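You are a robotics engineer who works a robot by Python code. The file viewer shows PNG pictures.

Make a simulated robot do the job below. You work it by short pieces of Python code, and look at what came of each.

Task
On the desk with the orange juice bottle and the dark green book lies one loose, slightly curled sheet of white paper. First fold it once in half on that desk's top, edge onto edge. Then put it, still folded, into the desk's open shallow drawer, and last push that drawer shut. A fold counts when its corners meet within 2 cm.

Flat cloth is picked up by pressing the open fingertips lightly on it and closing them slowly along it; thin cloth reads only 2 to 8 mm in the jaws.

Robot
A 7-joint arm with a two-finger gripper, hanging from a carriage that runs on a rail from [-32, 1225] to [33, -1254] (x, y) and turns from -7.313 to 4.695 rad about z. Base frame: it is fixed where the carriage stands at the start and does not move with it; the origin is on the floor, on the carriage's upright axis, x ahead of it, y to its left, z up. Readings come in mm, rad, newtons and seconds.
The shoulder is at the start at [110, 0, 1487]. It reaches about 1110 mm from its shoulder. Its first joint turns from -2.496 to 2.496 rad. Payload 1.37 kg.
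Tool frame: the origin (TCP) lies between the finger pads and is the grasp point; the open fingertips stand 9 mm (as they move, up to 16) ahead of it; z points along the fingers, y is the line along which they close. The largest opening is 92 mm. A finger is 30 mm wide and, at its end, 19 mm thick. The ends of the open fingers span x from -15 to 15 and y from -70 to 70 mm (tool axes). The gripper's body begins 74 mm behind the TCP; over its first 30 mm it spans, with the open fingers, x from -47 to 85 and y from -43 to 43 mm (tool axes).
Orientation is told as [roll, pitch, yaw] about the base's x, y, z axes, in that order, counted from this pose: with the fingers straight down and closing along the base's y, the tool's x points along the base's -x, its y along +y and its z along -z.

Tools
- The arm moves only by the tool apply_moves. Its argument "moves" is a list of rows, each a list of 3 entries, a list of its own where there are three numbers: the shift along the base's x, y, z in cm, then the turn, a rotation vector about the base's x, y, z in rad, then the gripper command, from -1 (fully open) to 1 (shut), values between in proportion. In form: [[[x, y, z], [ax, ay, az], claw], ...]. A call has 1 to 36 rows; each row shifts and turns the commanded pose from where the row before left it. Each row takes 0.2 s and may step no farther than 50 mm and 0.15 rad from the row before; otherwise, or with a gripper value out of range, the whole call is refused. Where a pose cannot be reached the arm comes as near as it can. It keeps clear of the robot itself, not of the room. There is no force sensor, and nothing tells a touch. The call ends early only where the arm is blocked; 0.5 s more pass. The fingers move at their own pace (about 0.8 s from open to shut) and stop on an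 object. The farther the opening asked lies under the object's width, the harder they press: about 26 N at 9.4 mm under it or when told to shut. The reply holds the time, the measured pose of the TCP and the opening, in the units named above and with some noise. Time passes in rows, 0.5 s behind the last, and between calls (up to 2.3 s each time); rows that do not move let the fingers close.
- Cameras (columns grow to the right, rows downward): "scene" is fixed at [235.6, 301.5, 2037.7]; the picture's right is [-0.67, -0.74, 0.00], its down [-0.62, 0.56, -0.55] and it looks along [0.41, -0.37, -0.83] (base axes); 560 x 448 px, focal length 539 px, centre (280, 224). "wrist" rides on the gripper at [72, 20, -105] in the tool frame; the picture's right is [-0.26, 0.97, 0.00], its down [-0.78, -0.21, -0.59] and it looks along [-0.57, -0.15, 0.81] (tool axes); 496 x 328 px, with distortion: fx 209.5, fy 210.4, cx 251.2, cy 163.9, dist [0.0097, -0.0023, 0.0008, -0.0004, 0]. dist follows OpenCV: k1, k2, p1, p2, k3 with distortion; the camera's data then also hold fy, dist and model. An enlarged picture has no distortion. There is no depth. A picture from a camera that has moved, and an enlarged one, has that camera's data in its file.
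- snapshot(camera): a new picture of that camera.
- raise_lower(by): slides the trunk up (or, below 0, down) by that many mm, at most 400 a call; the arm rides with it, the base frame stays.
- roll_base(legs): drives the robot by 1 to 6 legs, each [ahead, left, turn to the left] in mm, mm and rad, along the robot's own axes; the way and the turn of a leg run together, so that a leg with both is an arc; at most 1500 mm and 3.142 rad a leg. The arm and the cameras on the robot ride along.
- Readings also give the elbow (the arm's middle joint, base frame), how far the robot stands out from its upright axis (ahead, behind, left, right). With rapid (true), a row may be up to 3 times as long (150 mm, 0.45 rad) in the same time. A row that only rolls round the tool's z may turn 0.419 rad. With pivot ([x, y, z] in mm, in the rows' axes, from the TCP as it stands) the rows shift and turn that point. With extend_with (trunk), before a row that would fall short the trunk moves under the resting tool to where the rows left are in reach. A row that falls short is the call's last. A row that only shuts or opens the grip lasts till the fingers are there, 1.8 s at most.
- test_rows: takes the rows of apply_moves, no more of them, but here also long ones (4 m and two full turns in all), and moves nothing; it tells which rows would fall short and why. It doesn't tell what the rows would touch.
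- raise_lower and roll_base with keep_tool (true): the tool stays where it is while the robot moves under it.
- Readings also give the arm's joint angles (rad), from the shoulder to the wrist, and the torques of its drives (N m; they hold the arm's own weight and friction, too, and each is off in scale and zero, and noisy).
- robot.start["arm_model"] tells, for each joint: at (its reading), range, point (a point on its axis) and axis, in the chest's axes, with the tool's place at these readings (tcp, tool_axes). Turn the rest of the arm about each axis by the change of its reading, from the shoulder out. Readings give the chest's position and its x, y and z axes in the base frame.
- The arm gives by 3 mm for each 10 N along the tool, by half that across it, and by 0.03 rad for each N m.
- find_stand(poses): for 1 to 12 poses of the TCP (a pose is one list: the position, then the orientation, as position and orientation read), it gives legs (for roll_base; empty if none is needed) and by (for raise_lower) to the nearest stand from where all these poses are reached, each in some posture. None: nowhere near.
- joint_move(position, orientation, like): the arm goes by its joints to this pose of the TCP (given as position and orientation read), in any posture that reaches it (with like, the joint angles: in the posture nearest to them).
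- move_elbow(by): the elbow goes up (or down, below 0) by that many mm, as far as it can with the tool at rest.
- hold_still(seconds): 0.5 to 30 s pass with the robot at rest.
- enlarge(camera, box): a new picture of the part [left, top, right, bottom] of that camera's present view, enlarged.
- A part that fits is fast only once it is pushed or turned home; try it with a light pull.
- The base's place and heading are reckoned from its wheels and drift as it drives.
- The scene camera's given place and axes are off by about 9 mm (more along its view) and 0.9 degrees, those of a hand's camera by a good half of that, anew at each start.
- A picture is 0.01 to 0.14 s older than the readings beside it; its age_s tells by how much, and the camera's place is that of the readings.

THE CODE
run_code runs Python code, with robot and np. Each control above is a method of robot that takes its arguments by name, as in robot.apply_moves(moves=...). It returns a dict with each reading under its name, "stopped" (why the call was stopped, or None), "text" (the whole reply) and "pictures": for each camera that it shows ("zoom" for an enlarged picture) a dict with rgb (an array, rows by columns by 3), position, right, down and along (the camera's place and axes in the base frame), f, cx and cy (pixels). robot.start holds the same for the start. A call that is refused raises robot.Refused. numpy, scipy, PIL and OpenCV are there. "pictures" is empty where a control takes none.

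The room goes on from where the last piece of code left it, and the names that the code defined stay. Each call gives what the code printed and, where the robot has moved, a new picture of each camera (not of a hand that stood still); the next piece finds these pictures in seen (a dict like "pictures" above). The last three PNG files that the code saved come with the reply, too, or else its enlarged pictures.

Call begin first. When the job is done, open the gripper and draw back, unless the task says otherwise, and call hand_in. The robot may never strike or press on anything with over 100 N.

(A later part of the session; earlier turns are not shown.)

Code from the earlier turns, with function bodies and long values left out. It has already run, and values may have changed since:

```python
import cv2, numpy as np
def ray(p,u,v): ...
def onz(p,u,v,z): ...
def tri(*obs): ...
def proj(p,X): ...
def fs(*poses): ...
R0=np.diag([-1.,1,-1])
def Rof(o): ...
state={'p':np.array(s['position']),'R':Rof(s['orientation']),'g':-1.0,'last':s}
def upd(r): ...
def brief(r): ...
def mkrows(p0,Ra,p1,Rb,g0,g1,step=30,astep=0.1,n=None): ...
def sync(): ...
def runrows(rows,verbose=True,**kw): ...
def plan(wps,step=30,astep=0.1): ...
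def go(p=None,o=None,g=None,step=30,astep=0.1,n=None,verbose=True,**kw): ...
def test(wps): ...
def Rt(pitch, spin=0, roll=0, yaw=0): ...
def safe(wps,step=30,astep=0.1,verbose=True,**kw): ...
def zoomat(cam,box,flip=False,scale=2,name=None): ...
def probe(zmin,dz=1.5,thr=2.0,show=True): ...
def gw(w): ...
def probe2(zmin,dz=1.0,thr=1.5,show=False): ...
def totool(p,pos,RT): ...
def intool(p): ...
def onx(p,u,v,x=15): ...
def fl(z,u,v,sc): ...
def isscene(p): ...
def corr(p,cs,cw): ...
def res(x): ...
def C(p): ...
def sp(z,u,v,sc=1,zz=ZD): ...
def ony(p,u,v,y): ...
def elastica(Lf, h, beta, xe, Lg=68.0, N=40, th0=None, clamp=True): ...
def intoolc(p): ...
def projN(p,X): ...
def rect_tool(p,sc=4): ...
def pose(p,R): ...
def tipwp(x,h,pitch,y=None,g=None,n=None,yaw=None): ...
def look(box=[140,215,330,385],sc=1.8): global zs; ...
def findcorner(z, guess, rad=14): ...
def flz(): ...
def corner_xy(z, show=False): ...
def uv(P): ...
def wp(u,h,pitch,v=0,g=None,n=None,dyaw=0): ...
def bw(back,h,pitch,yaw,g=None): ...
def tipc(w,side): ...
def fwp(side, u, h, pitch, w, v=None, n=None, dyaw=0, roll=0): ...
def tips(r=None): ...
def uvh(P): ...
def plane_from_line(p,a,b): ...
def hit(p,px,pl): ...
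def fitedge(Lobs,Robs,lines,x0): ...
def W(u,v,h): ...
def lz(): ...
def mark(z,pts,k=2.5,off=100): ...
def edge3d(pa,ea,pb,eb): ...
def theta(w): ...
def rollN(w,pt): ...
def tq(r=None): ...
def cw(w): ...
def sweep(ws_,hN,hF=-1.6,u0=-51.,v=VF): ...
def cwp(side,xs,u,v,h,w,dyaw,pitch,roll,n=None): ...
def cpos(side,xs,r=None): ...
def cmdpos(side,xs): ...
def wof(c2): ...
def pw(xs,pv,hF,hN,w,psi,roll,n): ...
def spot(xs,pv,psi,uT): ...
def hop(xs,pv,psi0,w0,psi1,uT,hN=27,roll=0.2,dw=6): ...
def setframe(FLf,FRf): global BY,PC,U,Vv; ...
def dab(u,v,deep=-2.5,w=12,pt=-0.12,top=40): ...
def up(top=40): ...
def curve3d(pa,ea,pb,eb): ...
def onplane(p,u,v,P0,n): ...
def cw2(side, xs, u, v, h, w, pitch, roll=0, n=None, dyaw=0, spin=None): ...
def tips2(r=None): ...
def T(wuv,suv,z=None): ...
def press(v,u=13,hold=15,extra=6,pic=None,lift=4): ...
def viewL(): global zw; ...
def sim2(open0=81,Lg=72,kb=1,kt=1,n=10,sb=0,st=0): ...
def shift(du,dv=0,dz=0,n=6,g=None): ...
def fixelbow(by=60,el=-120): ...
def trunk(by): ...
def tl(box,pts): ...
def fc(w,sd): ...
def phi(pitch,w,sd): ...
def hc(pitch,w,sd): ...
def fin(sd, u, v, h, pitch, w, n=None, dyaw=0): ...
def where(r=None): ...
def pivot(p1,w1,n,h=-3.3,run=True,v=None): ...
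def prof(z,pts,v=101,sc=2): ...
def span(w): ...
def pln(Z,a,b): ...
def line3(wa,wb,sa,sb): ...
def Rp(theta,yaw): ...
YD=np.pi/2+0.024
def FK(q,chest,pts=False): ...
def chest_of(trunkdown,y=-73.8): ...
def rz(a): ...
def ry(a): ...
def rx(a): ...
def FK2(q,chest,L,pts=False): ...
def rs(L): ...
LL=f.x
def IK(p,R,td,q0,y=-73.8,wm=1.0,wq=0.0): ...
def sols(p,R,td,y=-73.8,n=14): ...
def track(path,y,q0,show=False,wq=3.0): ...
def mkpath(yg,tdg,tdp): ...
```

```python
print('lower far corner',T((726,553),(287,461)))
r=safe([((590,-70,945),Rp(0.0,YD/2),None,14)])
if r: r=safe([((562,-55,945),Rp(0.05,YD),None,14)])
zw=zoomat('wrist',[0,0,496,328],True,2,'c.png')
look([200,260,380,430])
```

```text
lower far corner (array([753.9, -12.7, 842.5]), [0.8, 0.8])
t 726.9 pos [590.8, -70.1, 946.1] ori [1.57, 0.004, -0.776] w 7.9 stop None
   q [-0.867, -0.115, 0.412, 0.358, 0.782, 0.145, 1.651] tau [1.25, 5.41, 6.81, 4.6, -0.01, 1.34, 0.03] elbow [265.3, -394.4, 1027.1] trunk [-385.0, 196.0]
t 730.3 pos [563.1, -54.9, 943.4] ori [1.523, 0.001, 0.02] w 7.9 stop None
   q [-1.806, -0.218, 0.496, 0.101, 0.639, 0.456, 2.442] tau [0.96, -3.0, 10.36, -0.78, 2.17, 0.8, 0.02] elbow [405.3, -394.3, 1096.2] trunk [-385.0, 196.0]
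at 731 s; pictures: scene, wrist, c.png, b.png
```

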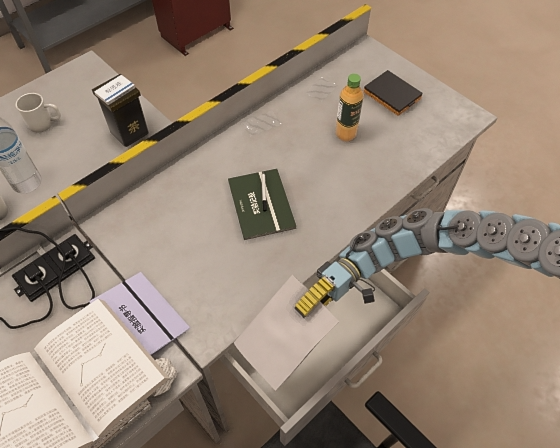

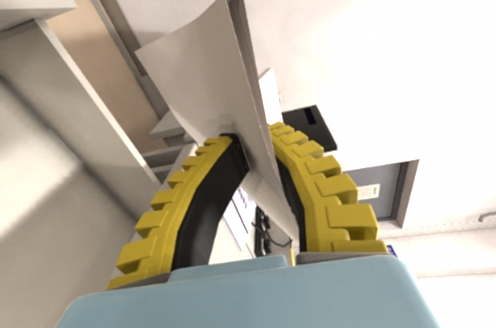

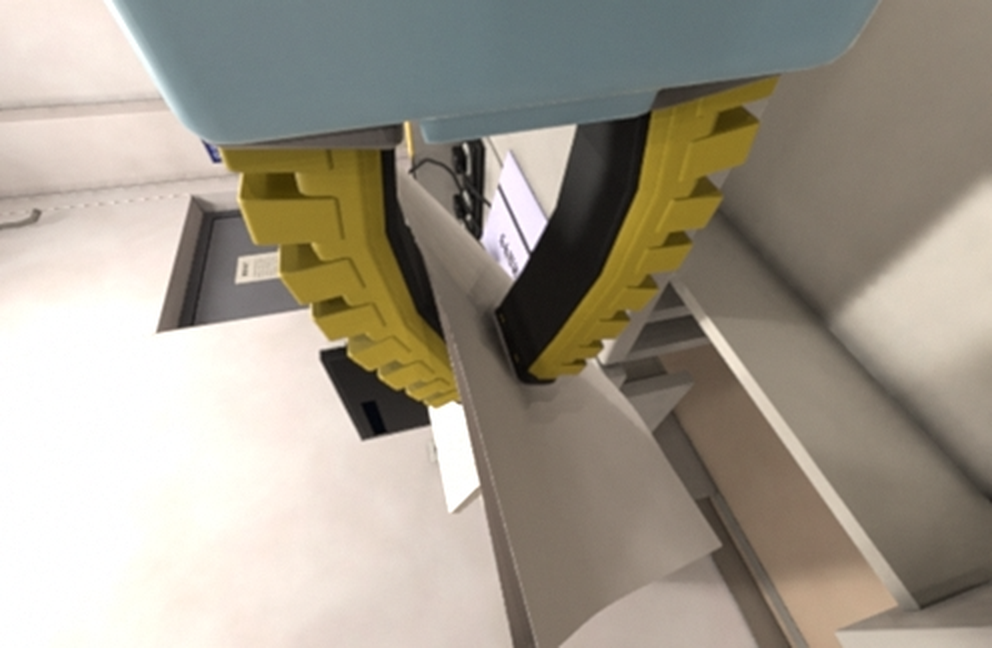

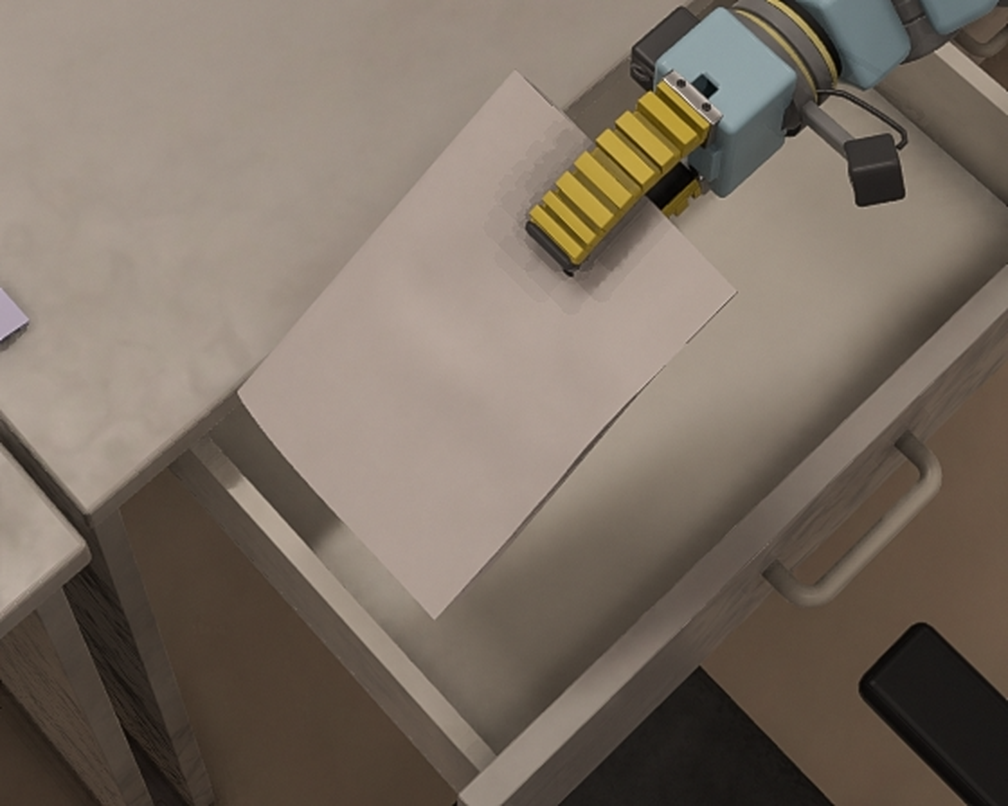

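```python
BOX={'panel':([425,-398,634],[453,121,770]),'wallR':([450,-372,640],[700,-351,750]),'wallL':([440,95,640],[700,112,750]),'slab':([658,-900,771],[1170,174,802]),'arm':([100,-170,650],[380,-90,710])}
def clear(r=None):
    r=r or state['last'];ch=np.array(r['chest position'])
    p,M,P,_=FK2(r['joint angles'],ch,LL,True);P=P+(np.array(r['position'])-p)*np.linspace(0,1,len(P))[:,None]
    pts=[(P[i]+(P[i+1]-P[i])*t,58 if i<10 else 50,i) for i in range(4,12) for t in (0,.33,.66)]+[(P[12]+(P[13]-P[12])*t,50,12) for t in (0,.2,.4,.55)]
    Mt=Rof(r['orientation']).as_matrix()@R0;tp=np.array(r['position'])
    pts+=[(tp+Mt@[76,20,-112],22,'cam')]
    o={}
    for k,(lo,hi) in BOX.items():
        o[k]=min(((round(float(np.linalg.norm(np.maximum(0,np.maximum(lo-x,x-hi)))-rad)),i) for x,rad,i in pts),key=lambda a:a[0])
    return o
r=safe([((557,-70,945),Rp(0.15,YD),None,5)])
g=state['g'];r=upd(robot.raise_lower(by=-85));brief(r);sync();state['g']=g
print(clear())
nx=[((557,-68,797),Rp(0.3,YD),None),((557,-100,750),Rp(0.45,YD),None),((557,-125,700),Rp(0.58,YD),None),((557,-125,685),Rp(0.62,YD),None),((557,-135,695),Rp(1.1,YD),None)]
print(test(nx))
zw=zoomat('wrist',[0,0,496,328],True,2,'c.png')
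look([200,260,380,430])
```

```text
t 732.2 pos [557.0, -70.9, 944.6] ori [1.42, 0.002, 0.019] w 7.9 stop None
   q [-1.728, -0.26, 0.555, 0.148, 0.665, 0.41, 2.436] tau [0.48, -2.62, 8.65, -0.52, 1.8, 0.67, 0.04] elbow [415.6, -417.1, 1125.6] trunk [-385.0, 196.0]
t 733.8 pos [557.6, -70.6, 861.2] ori [1.42, 0.002, 0.021] w 7.9 stop None
   q [-1.737, -0.262, 0.552, 0.148, 0.675, 0.41, 2.433] tau [0.5, -2.82, 8.97, -0.6, 1.87, 0.58, -0.02] elbow [415.9, -415.0, 1047.0] trunk [-300.0, 281.0]
{'panel': (100, 12), 'wallR': (109, 12), 'wallL': (239, 12), 'slab': (73, 12), 'arm': (193, 'cam')}
every row is in reach
at 734 s; pictures: scene, wrist, c.png, b.png
```

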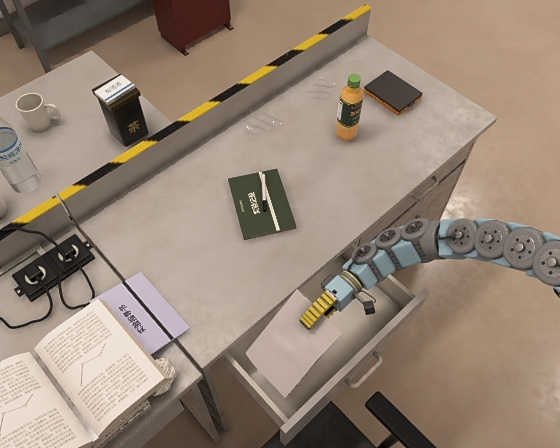

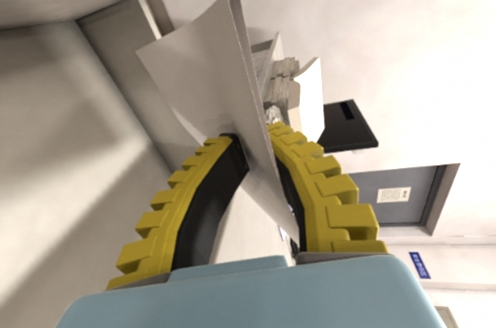

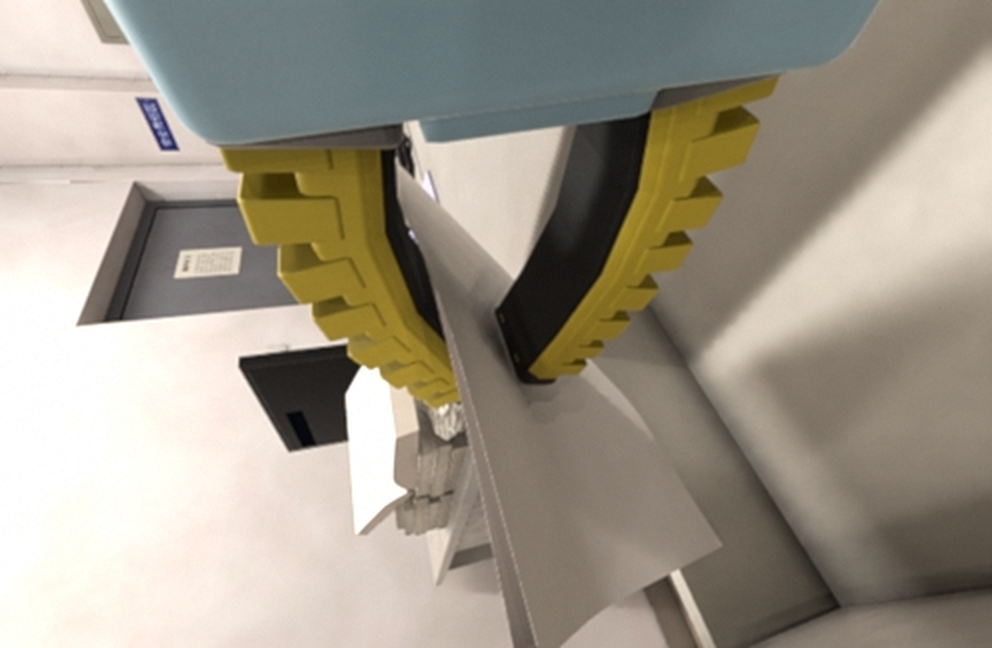

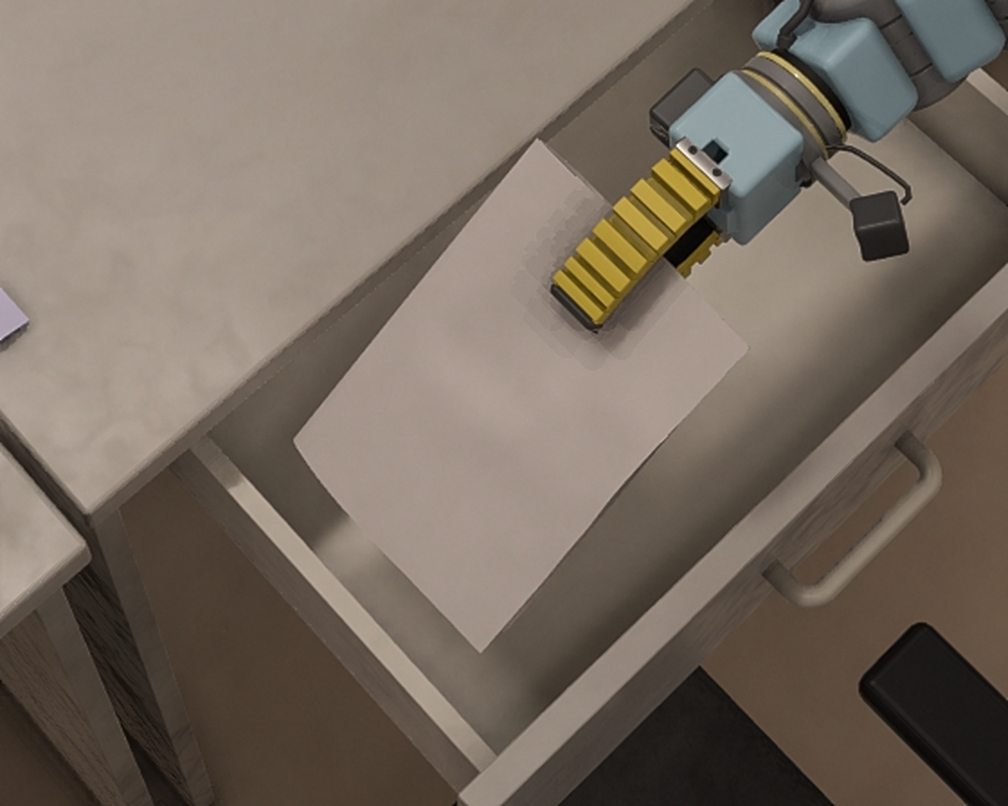

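```python
Z=C(zw);print(ony(Z,*fl(zw,840,607,2),96),onx(Z,*fl(zw,840,607,2),443),ony(Z,*fl(zw,692,362,2),96))
print(T((692,362),(316,556)))
r=safe([((557,-62,861),Rp(0.25,YD),None,4)])
g=state['g'];r=upd(robot.raise_lower(by=-68));brief(r);sync();state['g']=g
print(clear())
zw=zoomat('wrist',[0,0,496,328],True,2,'c.png')
look([200,260,380,430])
```

```text
[441.   96.  644.6] [443.   85.1 654.8] [616.7  96.  641.8]
(array([606.9,  80. , 656.7]), [2.2, 2.2])
t 735.5 pos [556.0, -63.9, 858.6] ori [1.32, -0.004, 0.028] w 7.9 stop None
   q [-1.712, -0.286, 0.607, 0.173, 0.691, 0.368, 2.457] tau [0.65, -1.85, 8.31, -0.19, 1.78, 0.83, 0.01] elbow [419.3, -412.6, 1067.2] trunk [-300.0, 281.0]
t 737.0 pos [556.8, -63.9, 791.3] ori [1.32, -0.003, 0.028] w 7.9 stop None
   q [-1.709, -0.284, 0.607, 0.171, 0.681, 0.37, 2.463] tau [0.76, -1.85, 8.02, -0.46, 1.76, 0.8, -0.06] elbow [423.2, -410.5, 998.8] trunk [-232.0, 349.0]
{'panel': (53, 'cam'), 'wallR': (70, 11), 'wallL': (210, 12), 'slab': (50, 12), 'arm': (143, 'cam')}
at 737 s; pictures: scene, wrist, c.png, b.png
```

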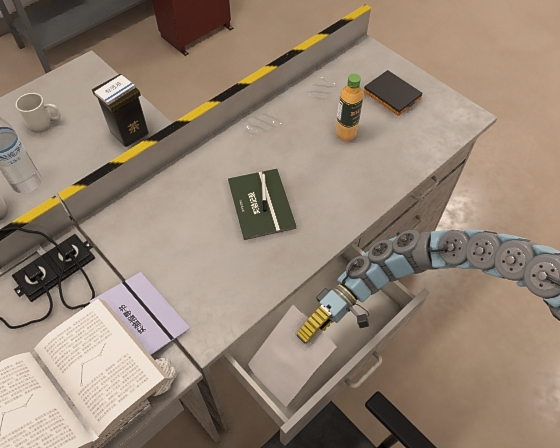

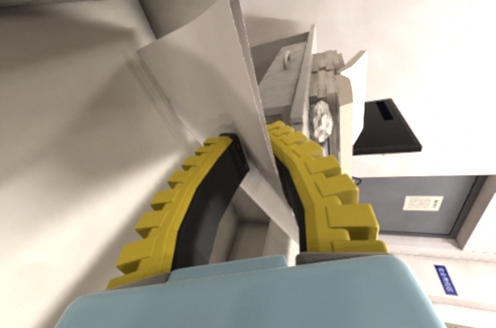

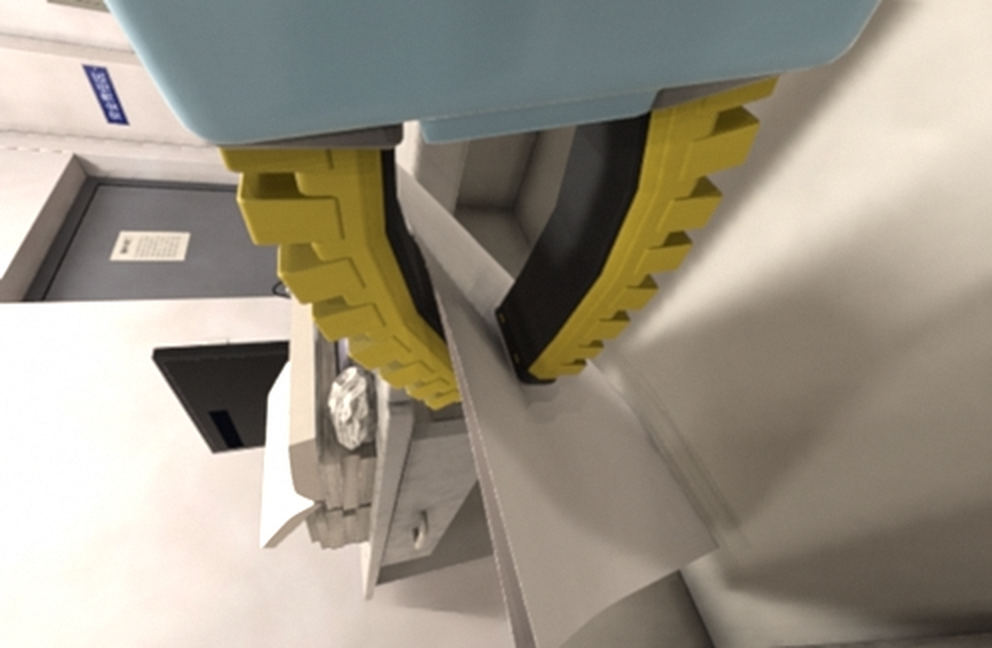

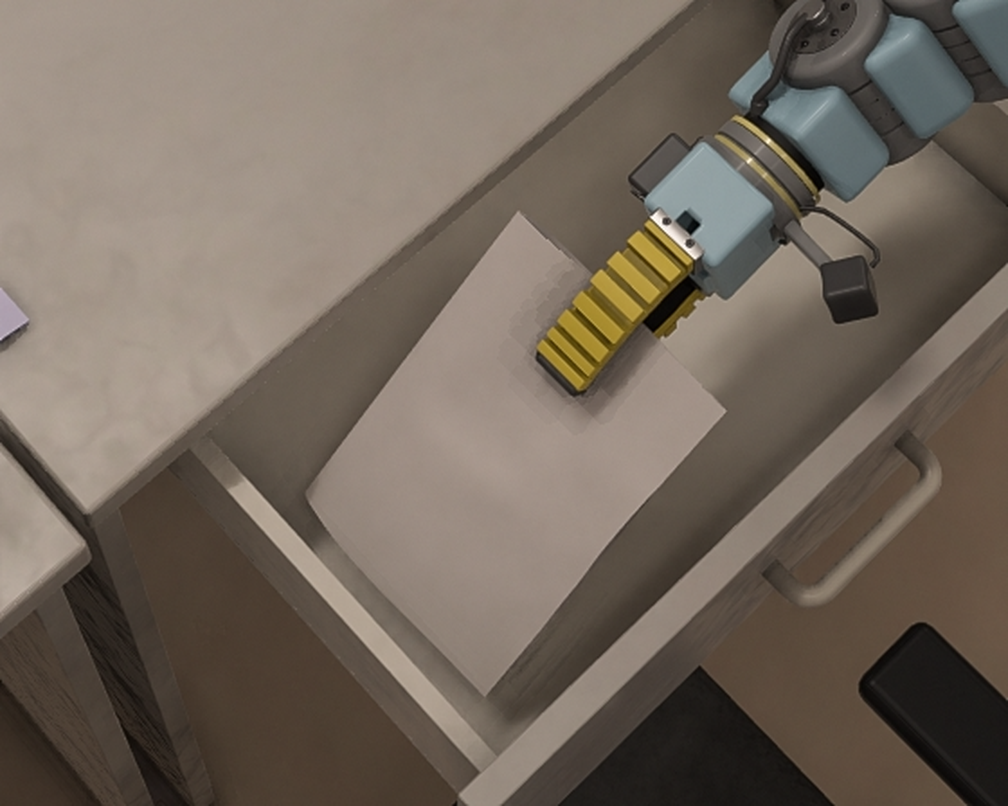

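```python
r=safe([((557,-72,775),Rp(0.3,YD),None,4),((558,-105,748),Rp(0.4,YD),None,7)])
print(clear())
zw=zoomat('wrist',[0,0,496,328],True,2,'c.png')
look([200,260,380,430])
print(test([((558,-130,710),Rp(0.52,YD),None),((558,-135,682),Rp(0.6,YD),None),((558,-140,690),Rp(1.0,YD),None)]))
```

```text
t 739.5 pos [557.3, -102.6, 749.0] ori [1.17, 0.0, 0.021] w 7.8 stop None
   q [-1.747, -0.312, 0.588, 0.176, 0.646, 0.346, 2.464] tau [1.13, -2.54, 7.69, -0.52, 1.69, 0.76, 0.0] elbow [427.2, -425.8, 1006.0] trunk [-232.0, 349.0]
{'panel': (29, 'cam'), 'wallR': (47, 12), 'wallL': (238, 12), 'slab': (49, 12), 'arm': (126, 'cam')}
would fall short: row 3 (row 3: joint 2, 3 at its end (1 is at the shoulder); short by 5.0 mm and 0.175 rad; another posture of the arm reaches the last pose; with extend_with the robot looks for a place from which the rows are in reach)
at 740 s; pictures: scene, wrist, c.png, b.png
```

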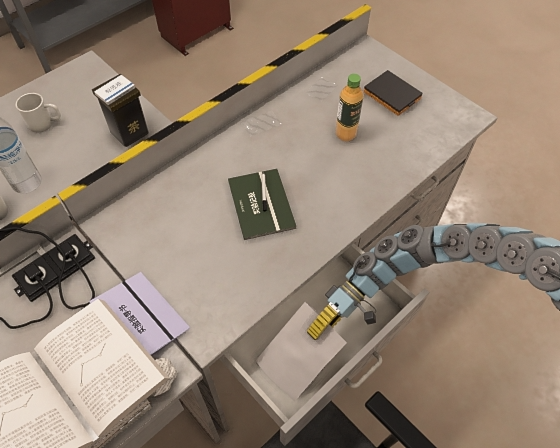

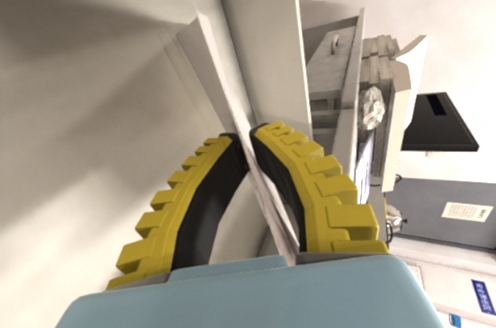

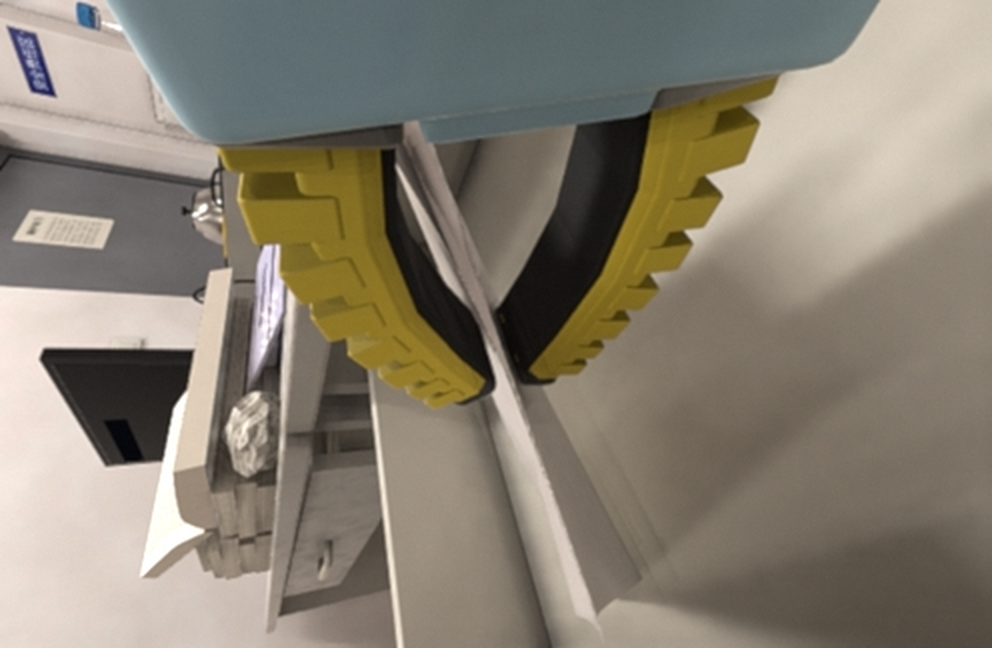

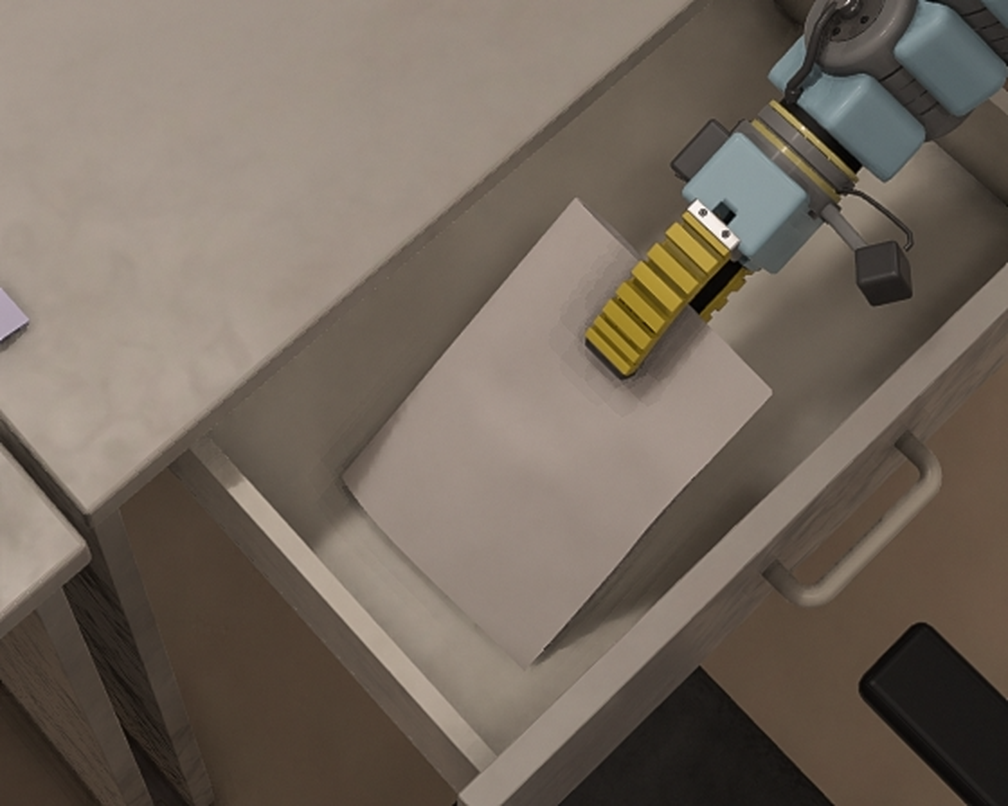

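```python
print('lower far corner',T((640,578),(531,667)))
r=safe([((561,-122,712),Rp(0.52,YD),None,8)])
print(clear())
zw=zoomat('wrist',[0,0,496,328],True,2,'c.png')
look([220,240,420,430])
```

```text
lower far corner (array([488.2,  25.2, 621.4]), [0.8, 0.8])
t 741.9 pos [559.2, -122.3, 710.8] ori [1.049, -0.001, 0.015] w 7.8 stop None
   q [-1.826, -0.323, 0.557, 0.176, 0.6, 0.319, 2.477] tau [1.4, -4.12, 6.96, -1.04, 1.56, 0.68, 0.06] elbow [434.2, -423.8, 1001.8] trunk [-232.0, 349.0]
{'panel': (12, 'cam'), 'wallR': (30, 12), 'wallL': (251, 12), 'slab': (46, 12), 'arm': (112, 'cam')}
at 742 s; pictures: scene, wrist, c.png, b.png
```

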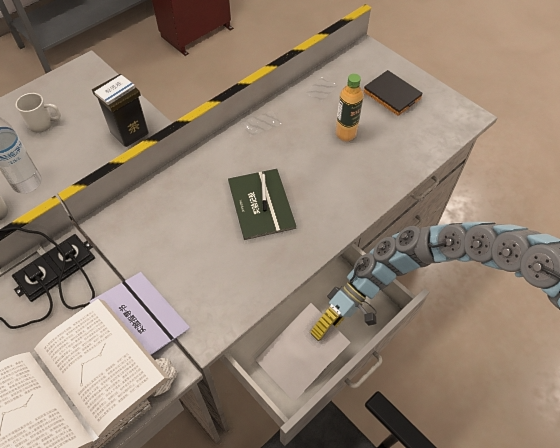

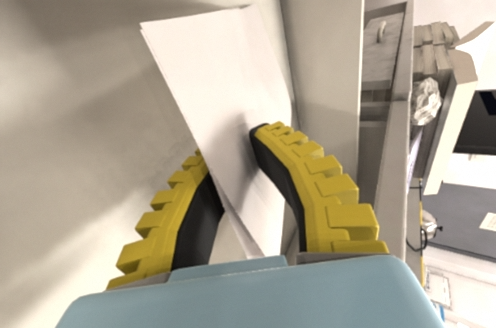

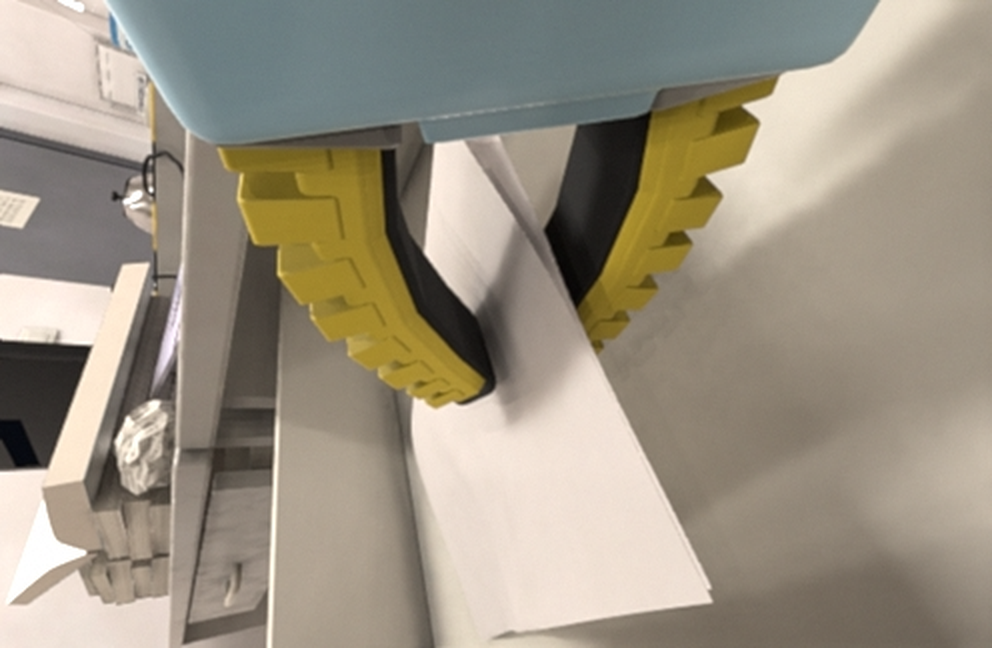

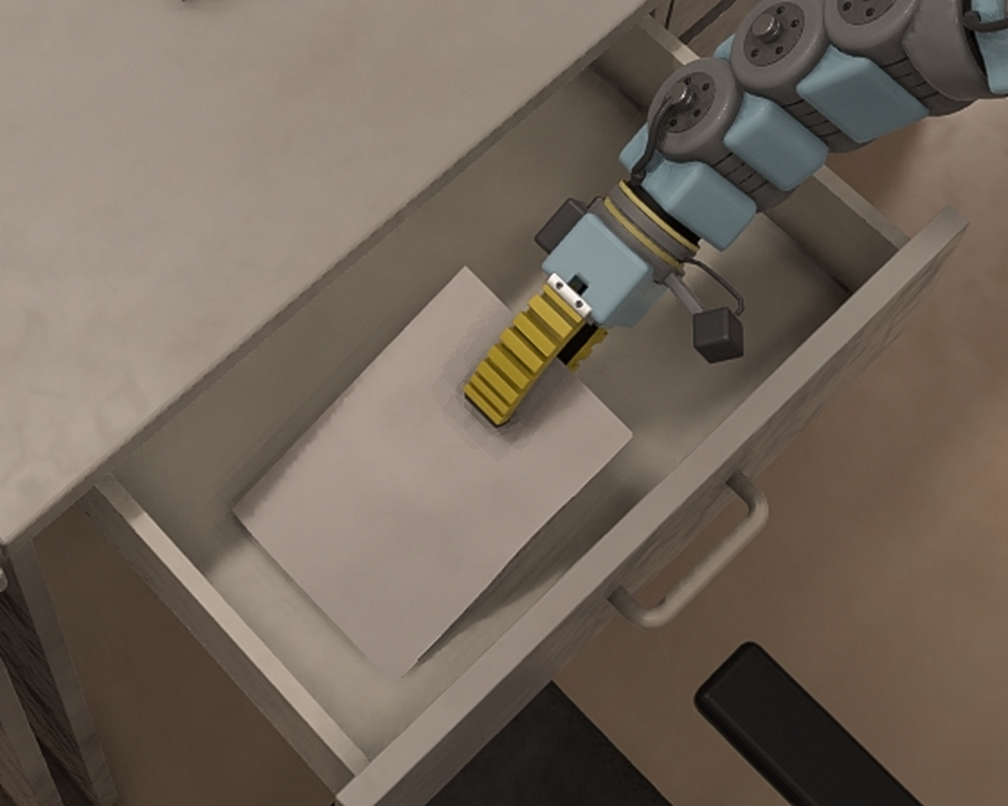

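```python
print('far open corner',T((490,639),(402,678)));print('near open corner',T((711,602),(633,435)))
r=safe([((569,-120,692),Rp(0.58,YD),gw(16),3)])
print(clear())
zw=zoomat('wrist',[0,0,496,328],True,2,'c.png')
look([220,240,420,430])
print(test([((569,-125,690),Rp(0.85,YD),None)]))
```

```text
far open corner (array([485.3,  28.7, 648.3]), [0.1, 0.1])
near open corner (array([ 486.9, -159.1,  721. ]), [0.1, 0.1])
t 743.2 pos [570.4, -118.6, 690.2] ori [0.99, -0.003, 0.024] w 16.7 stop None
   q [-1.923, -0.321, 0.524, 0.161, 0.562, 0.309, 2.512] tau [0.45, -4.94, 6.79, -0.55, 1.33, 0.6, 0.03] elbow [444.3, -413.5, 993.2] trunk [-232.0, 349.0]
{'panel': (21, 'cam'), 'wallR': (29, 12), 'wallL': (244, 12), 'slab': (35, 12), 'arm': (112, 'cam')}
every row is in reach
at 744 s; pictures: scene, wrist, c.png, b.png
```

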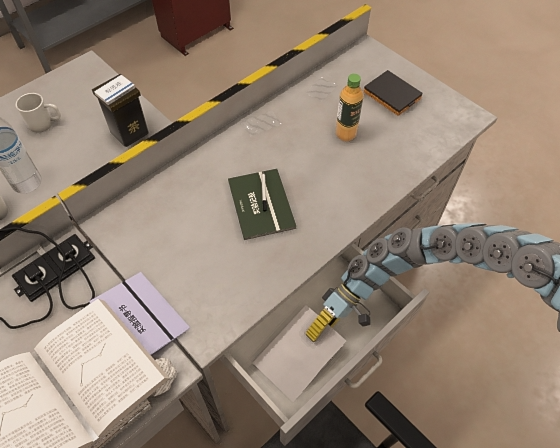

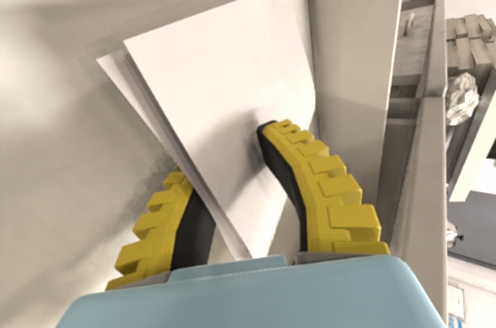

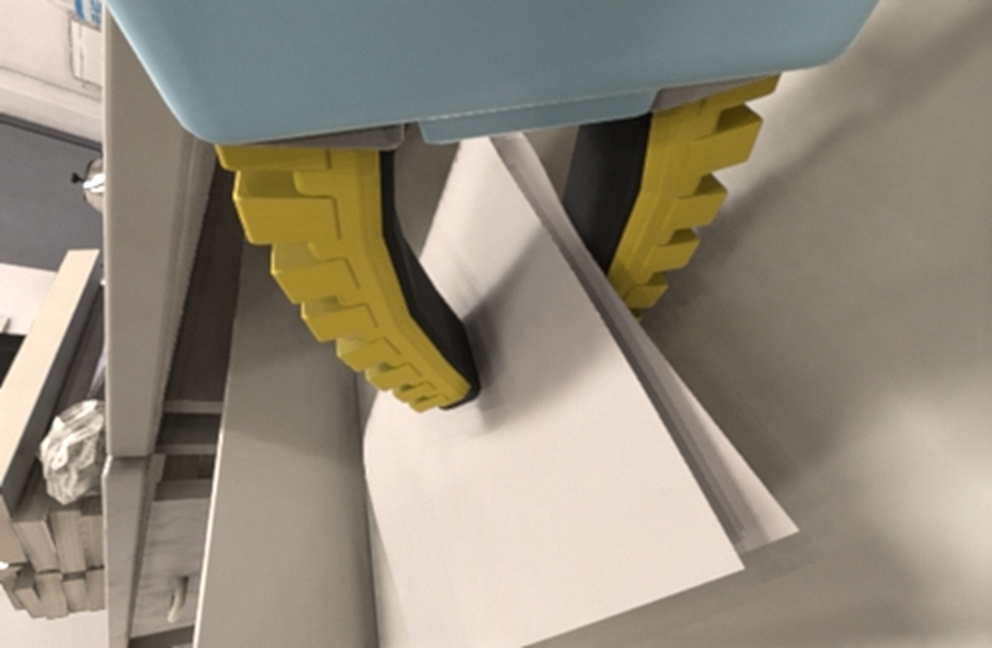

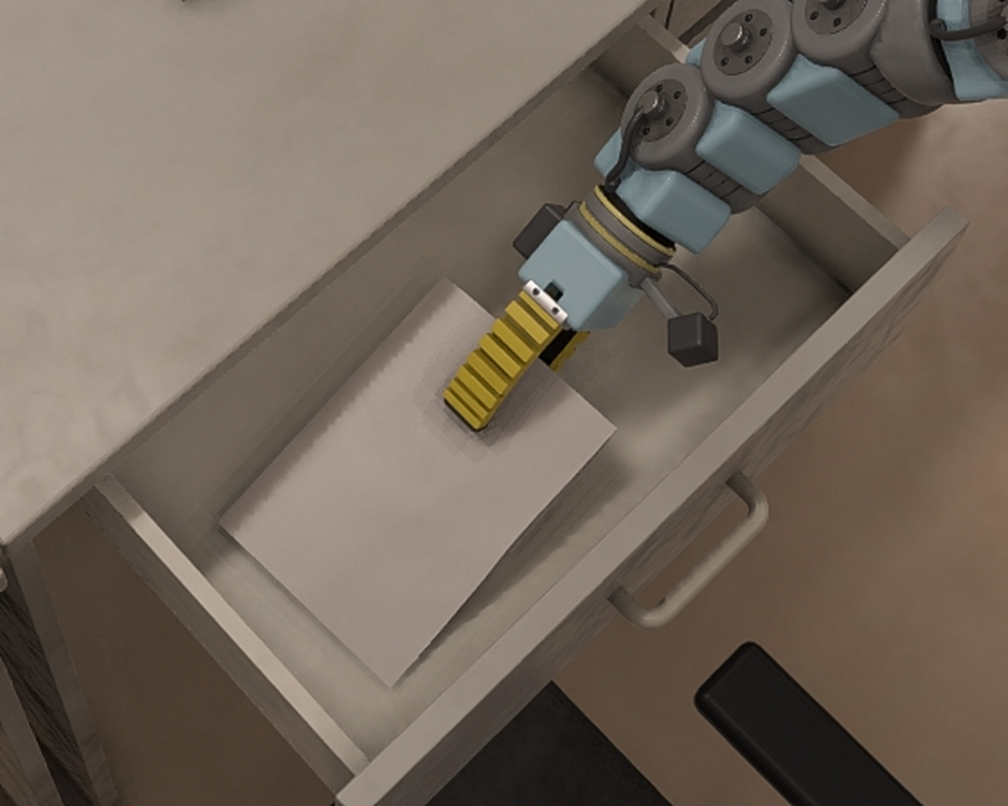

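```python
r=safe([((569,-122,697),Rp(0.7,YD),gw(40),5),((569,-128,697),Rp(0.88,YD),gw(56),4)])
print(clear())
zw=zoomat('wrist',[0,0,496,328],True,2,'c.png')
look([220,240,420,430])
```

```text
t 745.8 pos [570.1, -125.5, 696.3] ori [0.758, 0.001, 0.019] w 57.2 stop None
   q [-2.026, -0.394, 0.585, 0.213, 0.682, 0.223, 2.585] tau [1.27, -5.2, 4.67, -1.49, 0.93, 0.51, 0.03] elbow [467.9, -382.4, 1061.8] trunk [-232.0, 349.0]
{'panel': (26, 'cam'), 'wallR': (78, 12), 'wallL': (237, 12), 'slab': (37, 12), 'arm': (121, 'cam')}
at 746 s; pictures: scene, wrist, c.png, b.png
```

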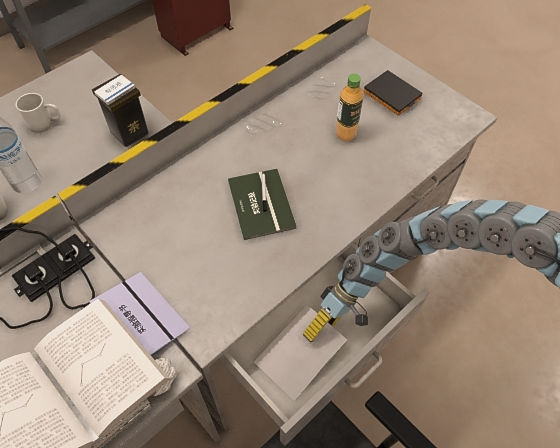

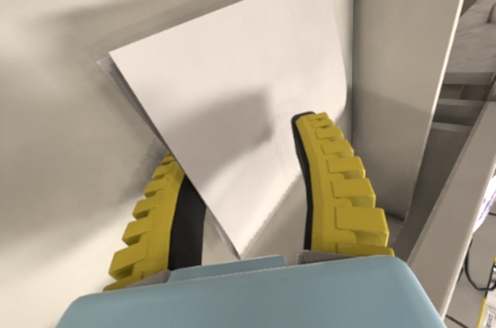

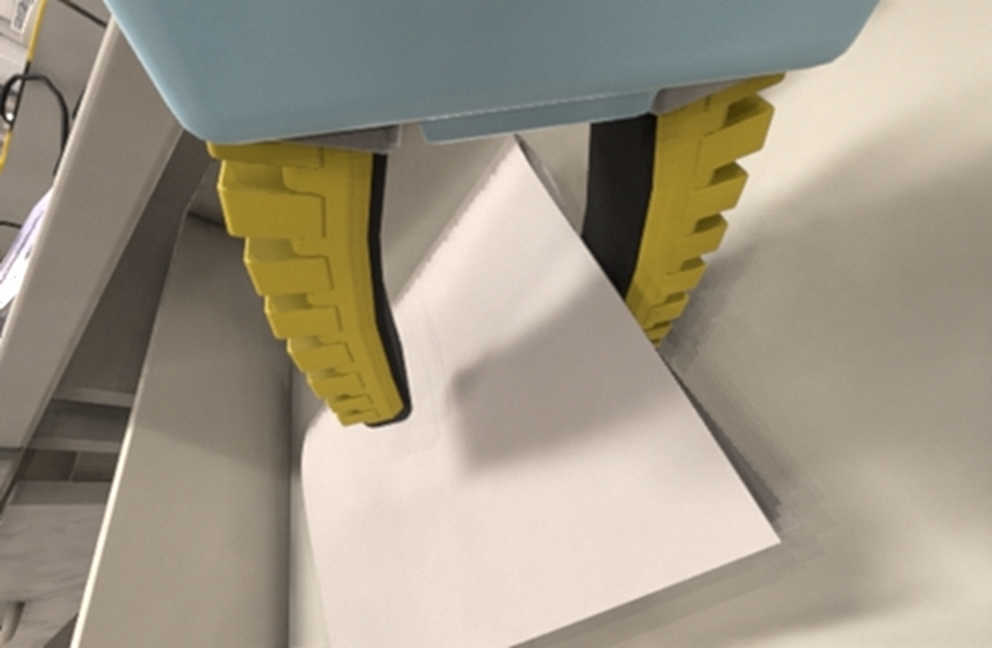

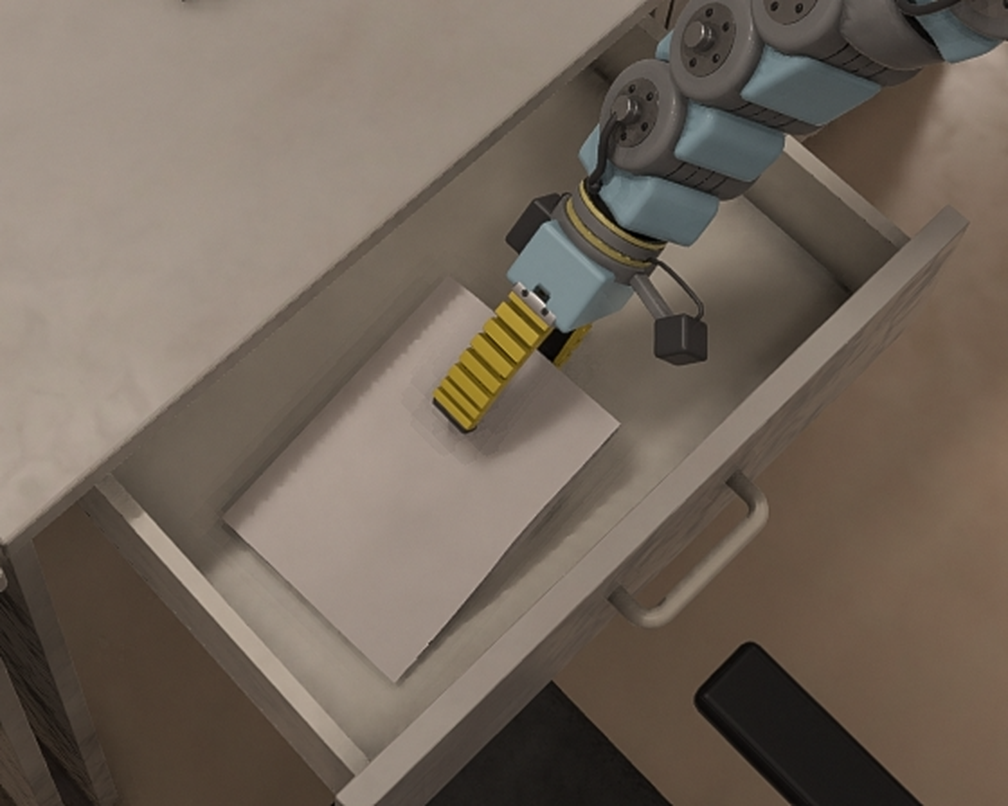

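```python
print(state['last']['text'][:200])
trunk(45)
r=safe([((570,-180,700),Rp(0.88,YD),gw(56),10)])
print(clear())
zw=zoomat('wrist',[0,0,496,328],True,2,'c.png')
look([220,240,420,430])
```

```text
time: 745.8
position: [570.1, -125.5, 696.3]
orientation: [0.758, 0.001, 0.019]
width: 57.2
joint angles: [-2.026, -0.394, 0.585, 0.213, 0.682, 0.223, 2.585]
joint torques: [1.27, -5.2, 4.67, -1.49, 0
t 747.5 pos [569.7, -125.5, 695.1] ori [0.755, 0.005, 0.022] w 57.2 stop None
   q [-2.178, -0.363, 0.466, 0.192, 0.613, 0.227, 2.534] tau [0.92, -6.23, 5.15, -0.91, 0.96, 0.79, 0.1] elbow [473.2, -377.7, 1066.5] trunk [-297.0, 284.0]
t 750.1 pos [569.4, -179.8, 699.8] ori [0.69, -0.003, 0.021] w 57.2 stop None
   q [-2.044, -0.37, 0.501, 0.195, 0.475, 0.232, 2.606] tau [1.43, -7.15, 4.65, -1.75, 0.97, 0.33, 0.05] elbow [461.6, -410.1, 1081.7] trunk [-297.0, 284.0]
{'panel': (28, 'cam'), 'wallR': (52, 12), 'wallL': (287, 12), 'slab': (37, 12), 'arm': (138, 'cam')}
at 750 s; pictures: scene, wrist, c.png, b.png
```

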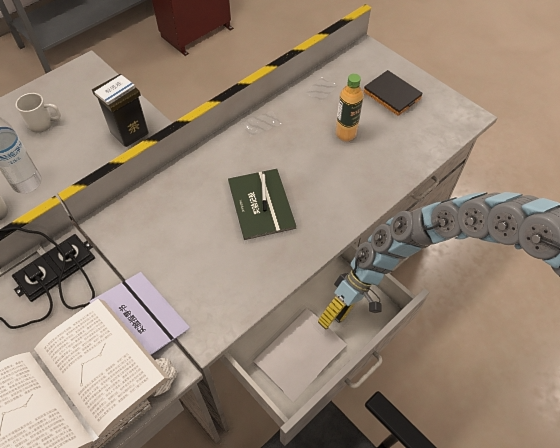

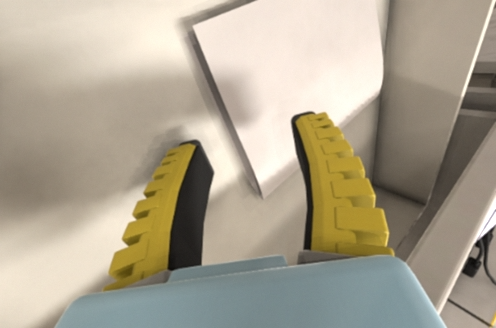

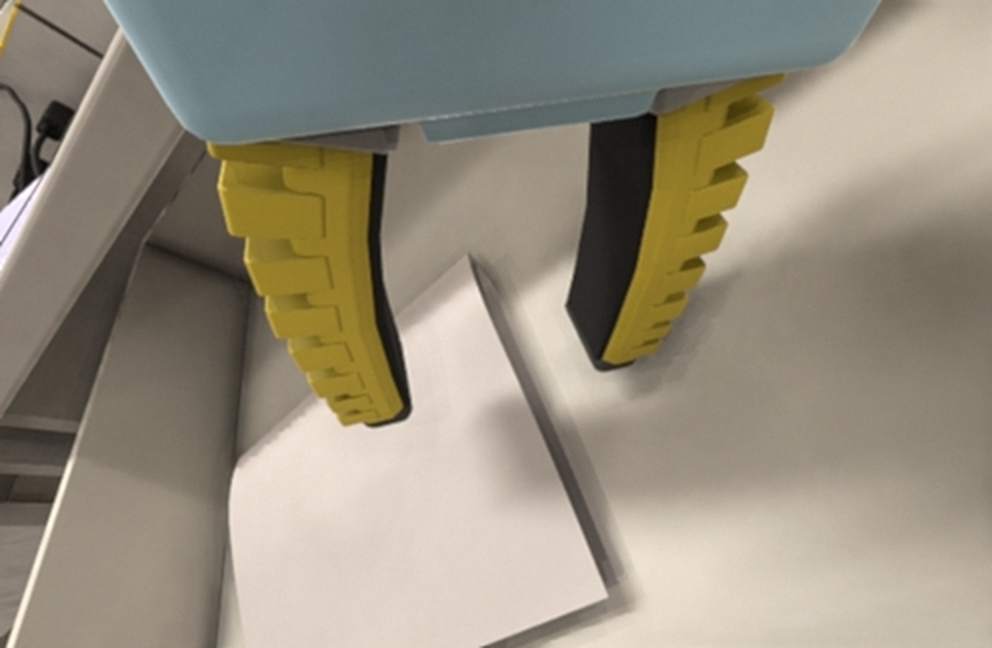

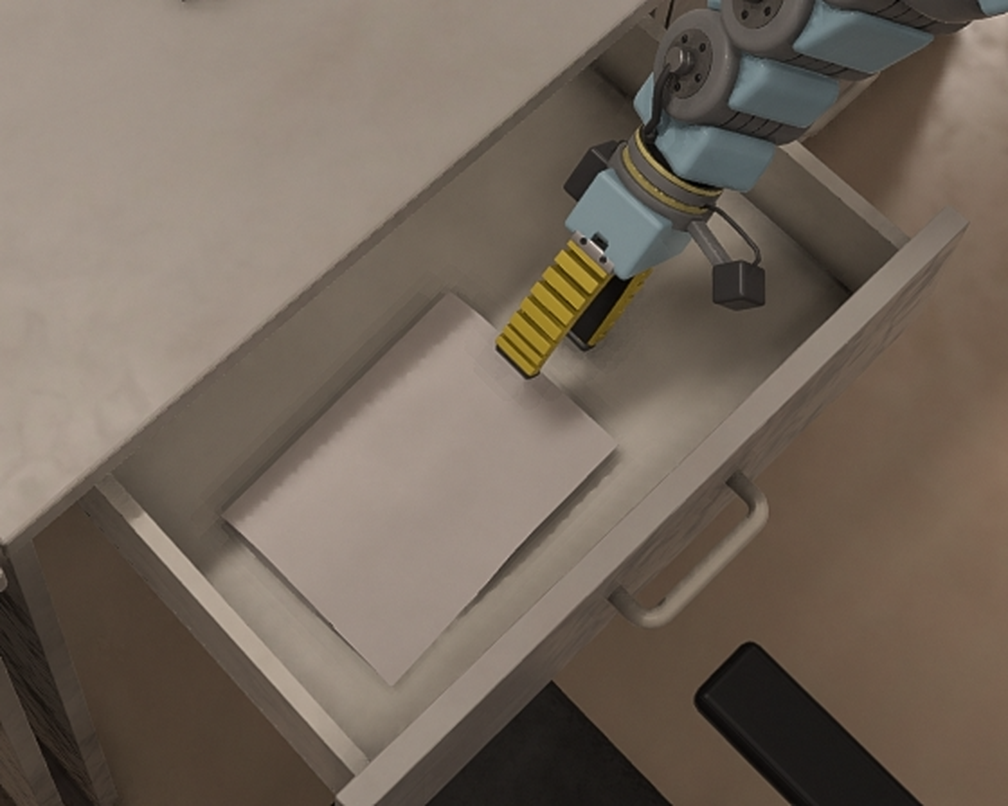

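```python
r=safe([((570,-198,712),Rp(0.88,YD),gw(80),4)])
print(clear())
zw=zoomat('wrist',[170,0,300,86],True,2,'c.png')
zq=zoomat('wrist',[140,0,420,185],True,2,'d.png')
look([250,305,360,410])
```

```text
t 751.4 pos [569.5, -198.0, 712.1] ori [0.689, -0.004, 0.027] w 80.6 stop None
   q [-1.99, -0.384, 0.525, 0.201, 0.496, 0.239, 2.59] tau [0.55, -6.44, 4.06, -0.87, 0.87, 0.35, 0.06] elbow [461.9, -424.4, 1093.4] trunk [-297.0, 284.0]
{'panel': (36, 'cam'), 'wallR': (44, 12), 'wallL': (306, 12), 'slab': (37, 12), 'arm': (153, 'cam')}
at 751 s; pictures: scene, wrist, c.png, d.png, b.png
```

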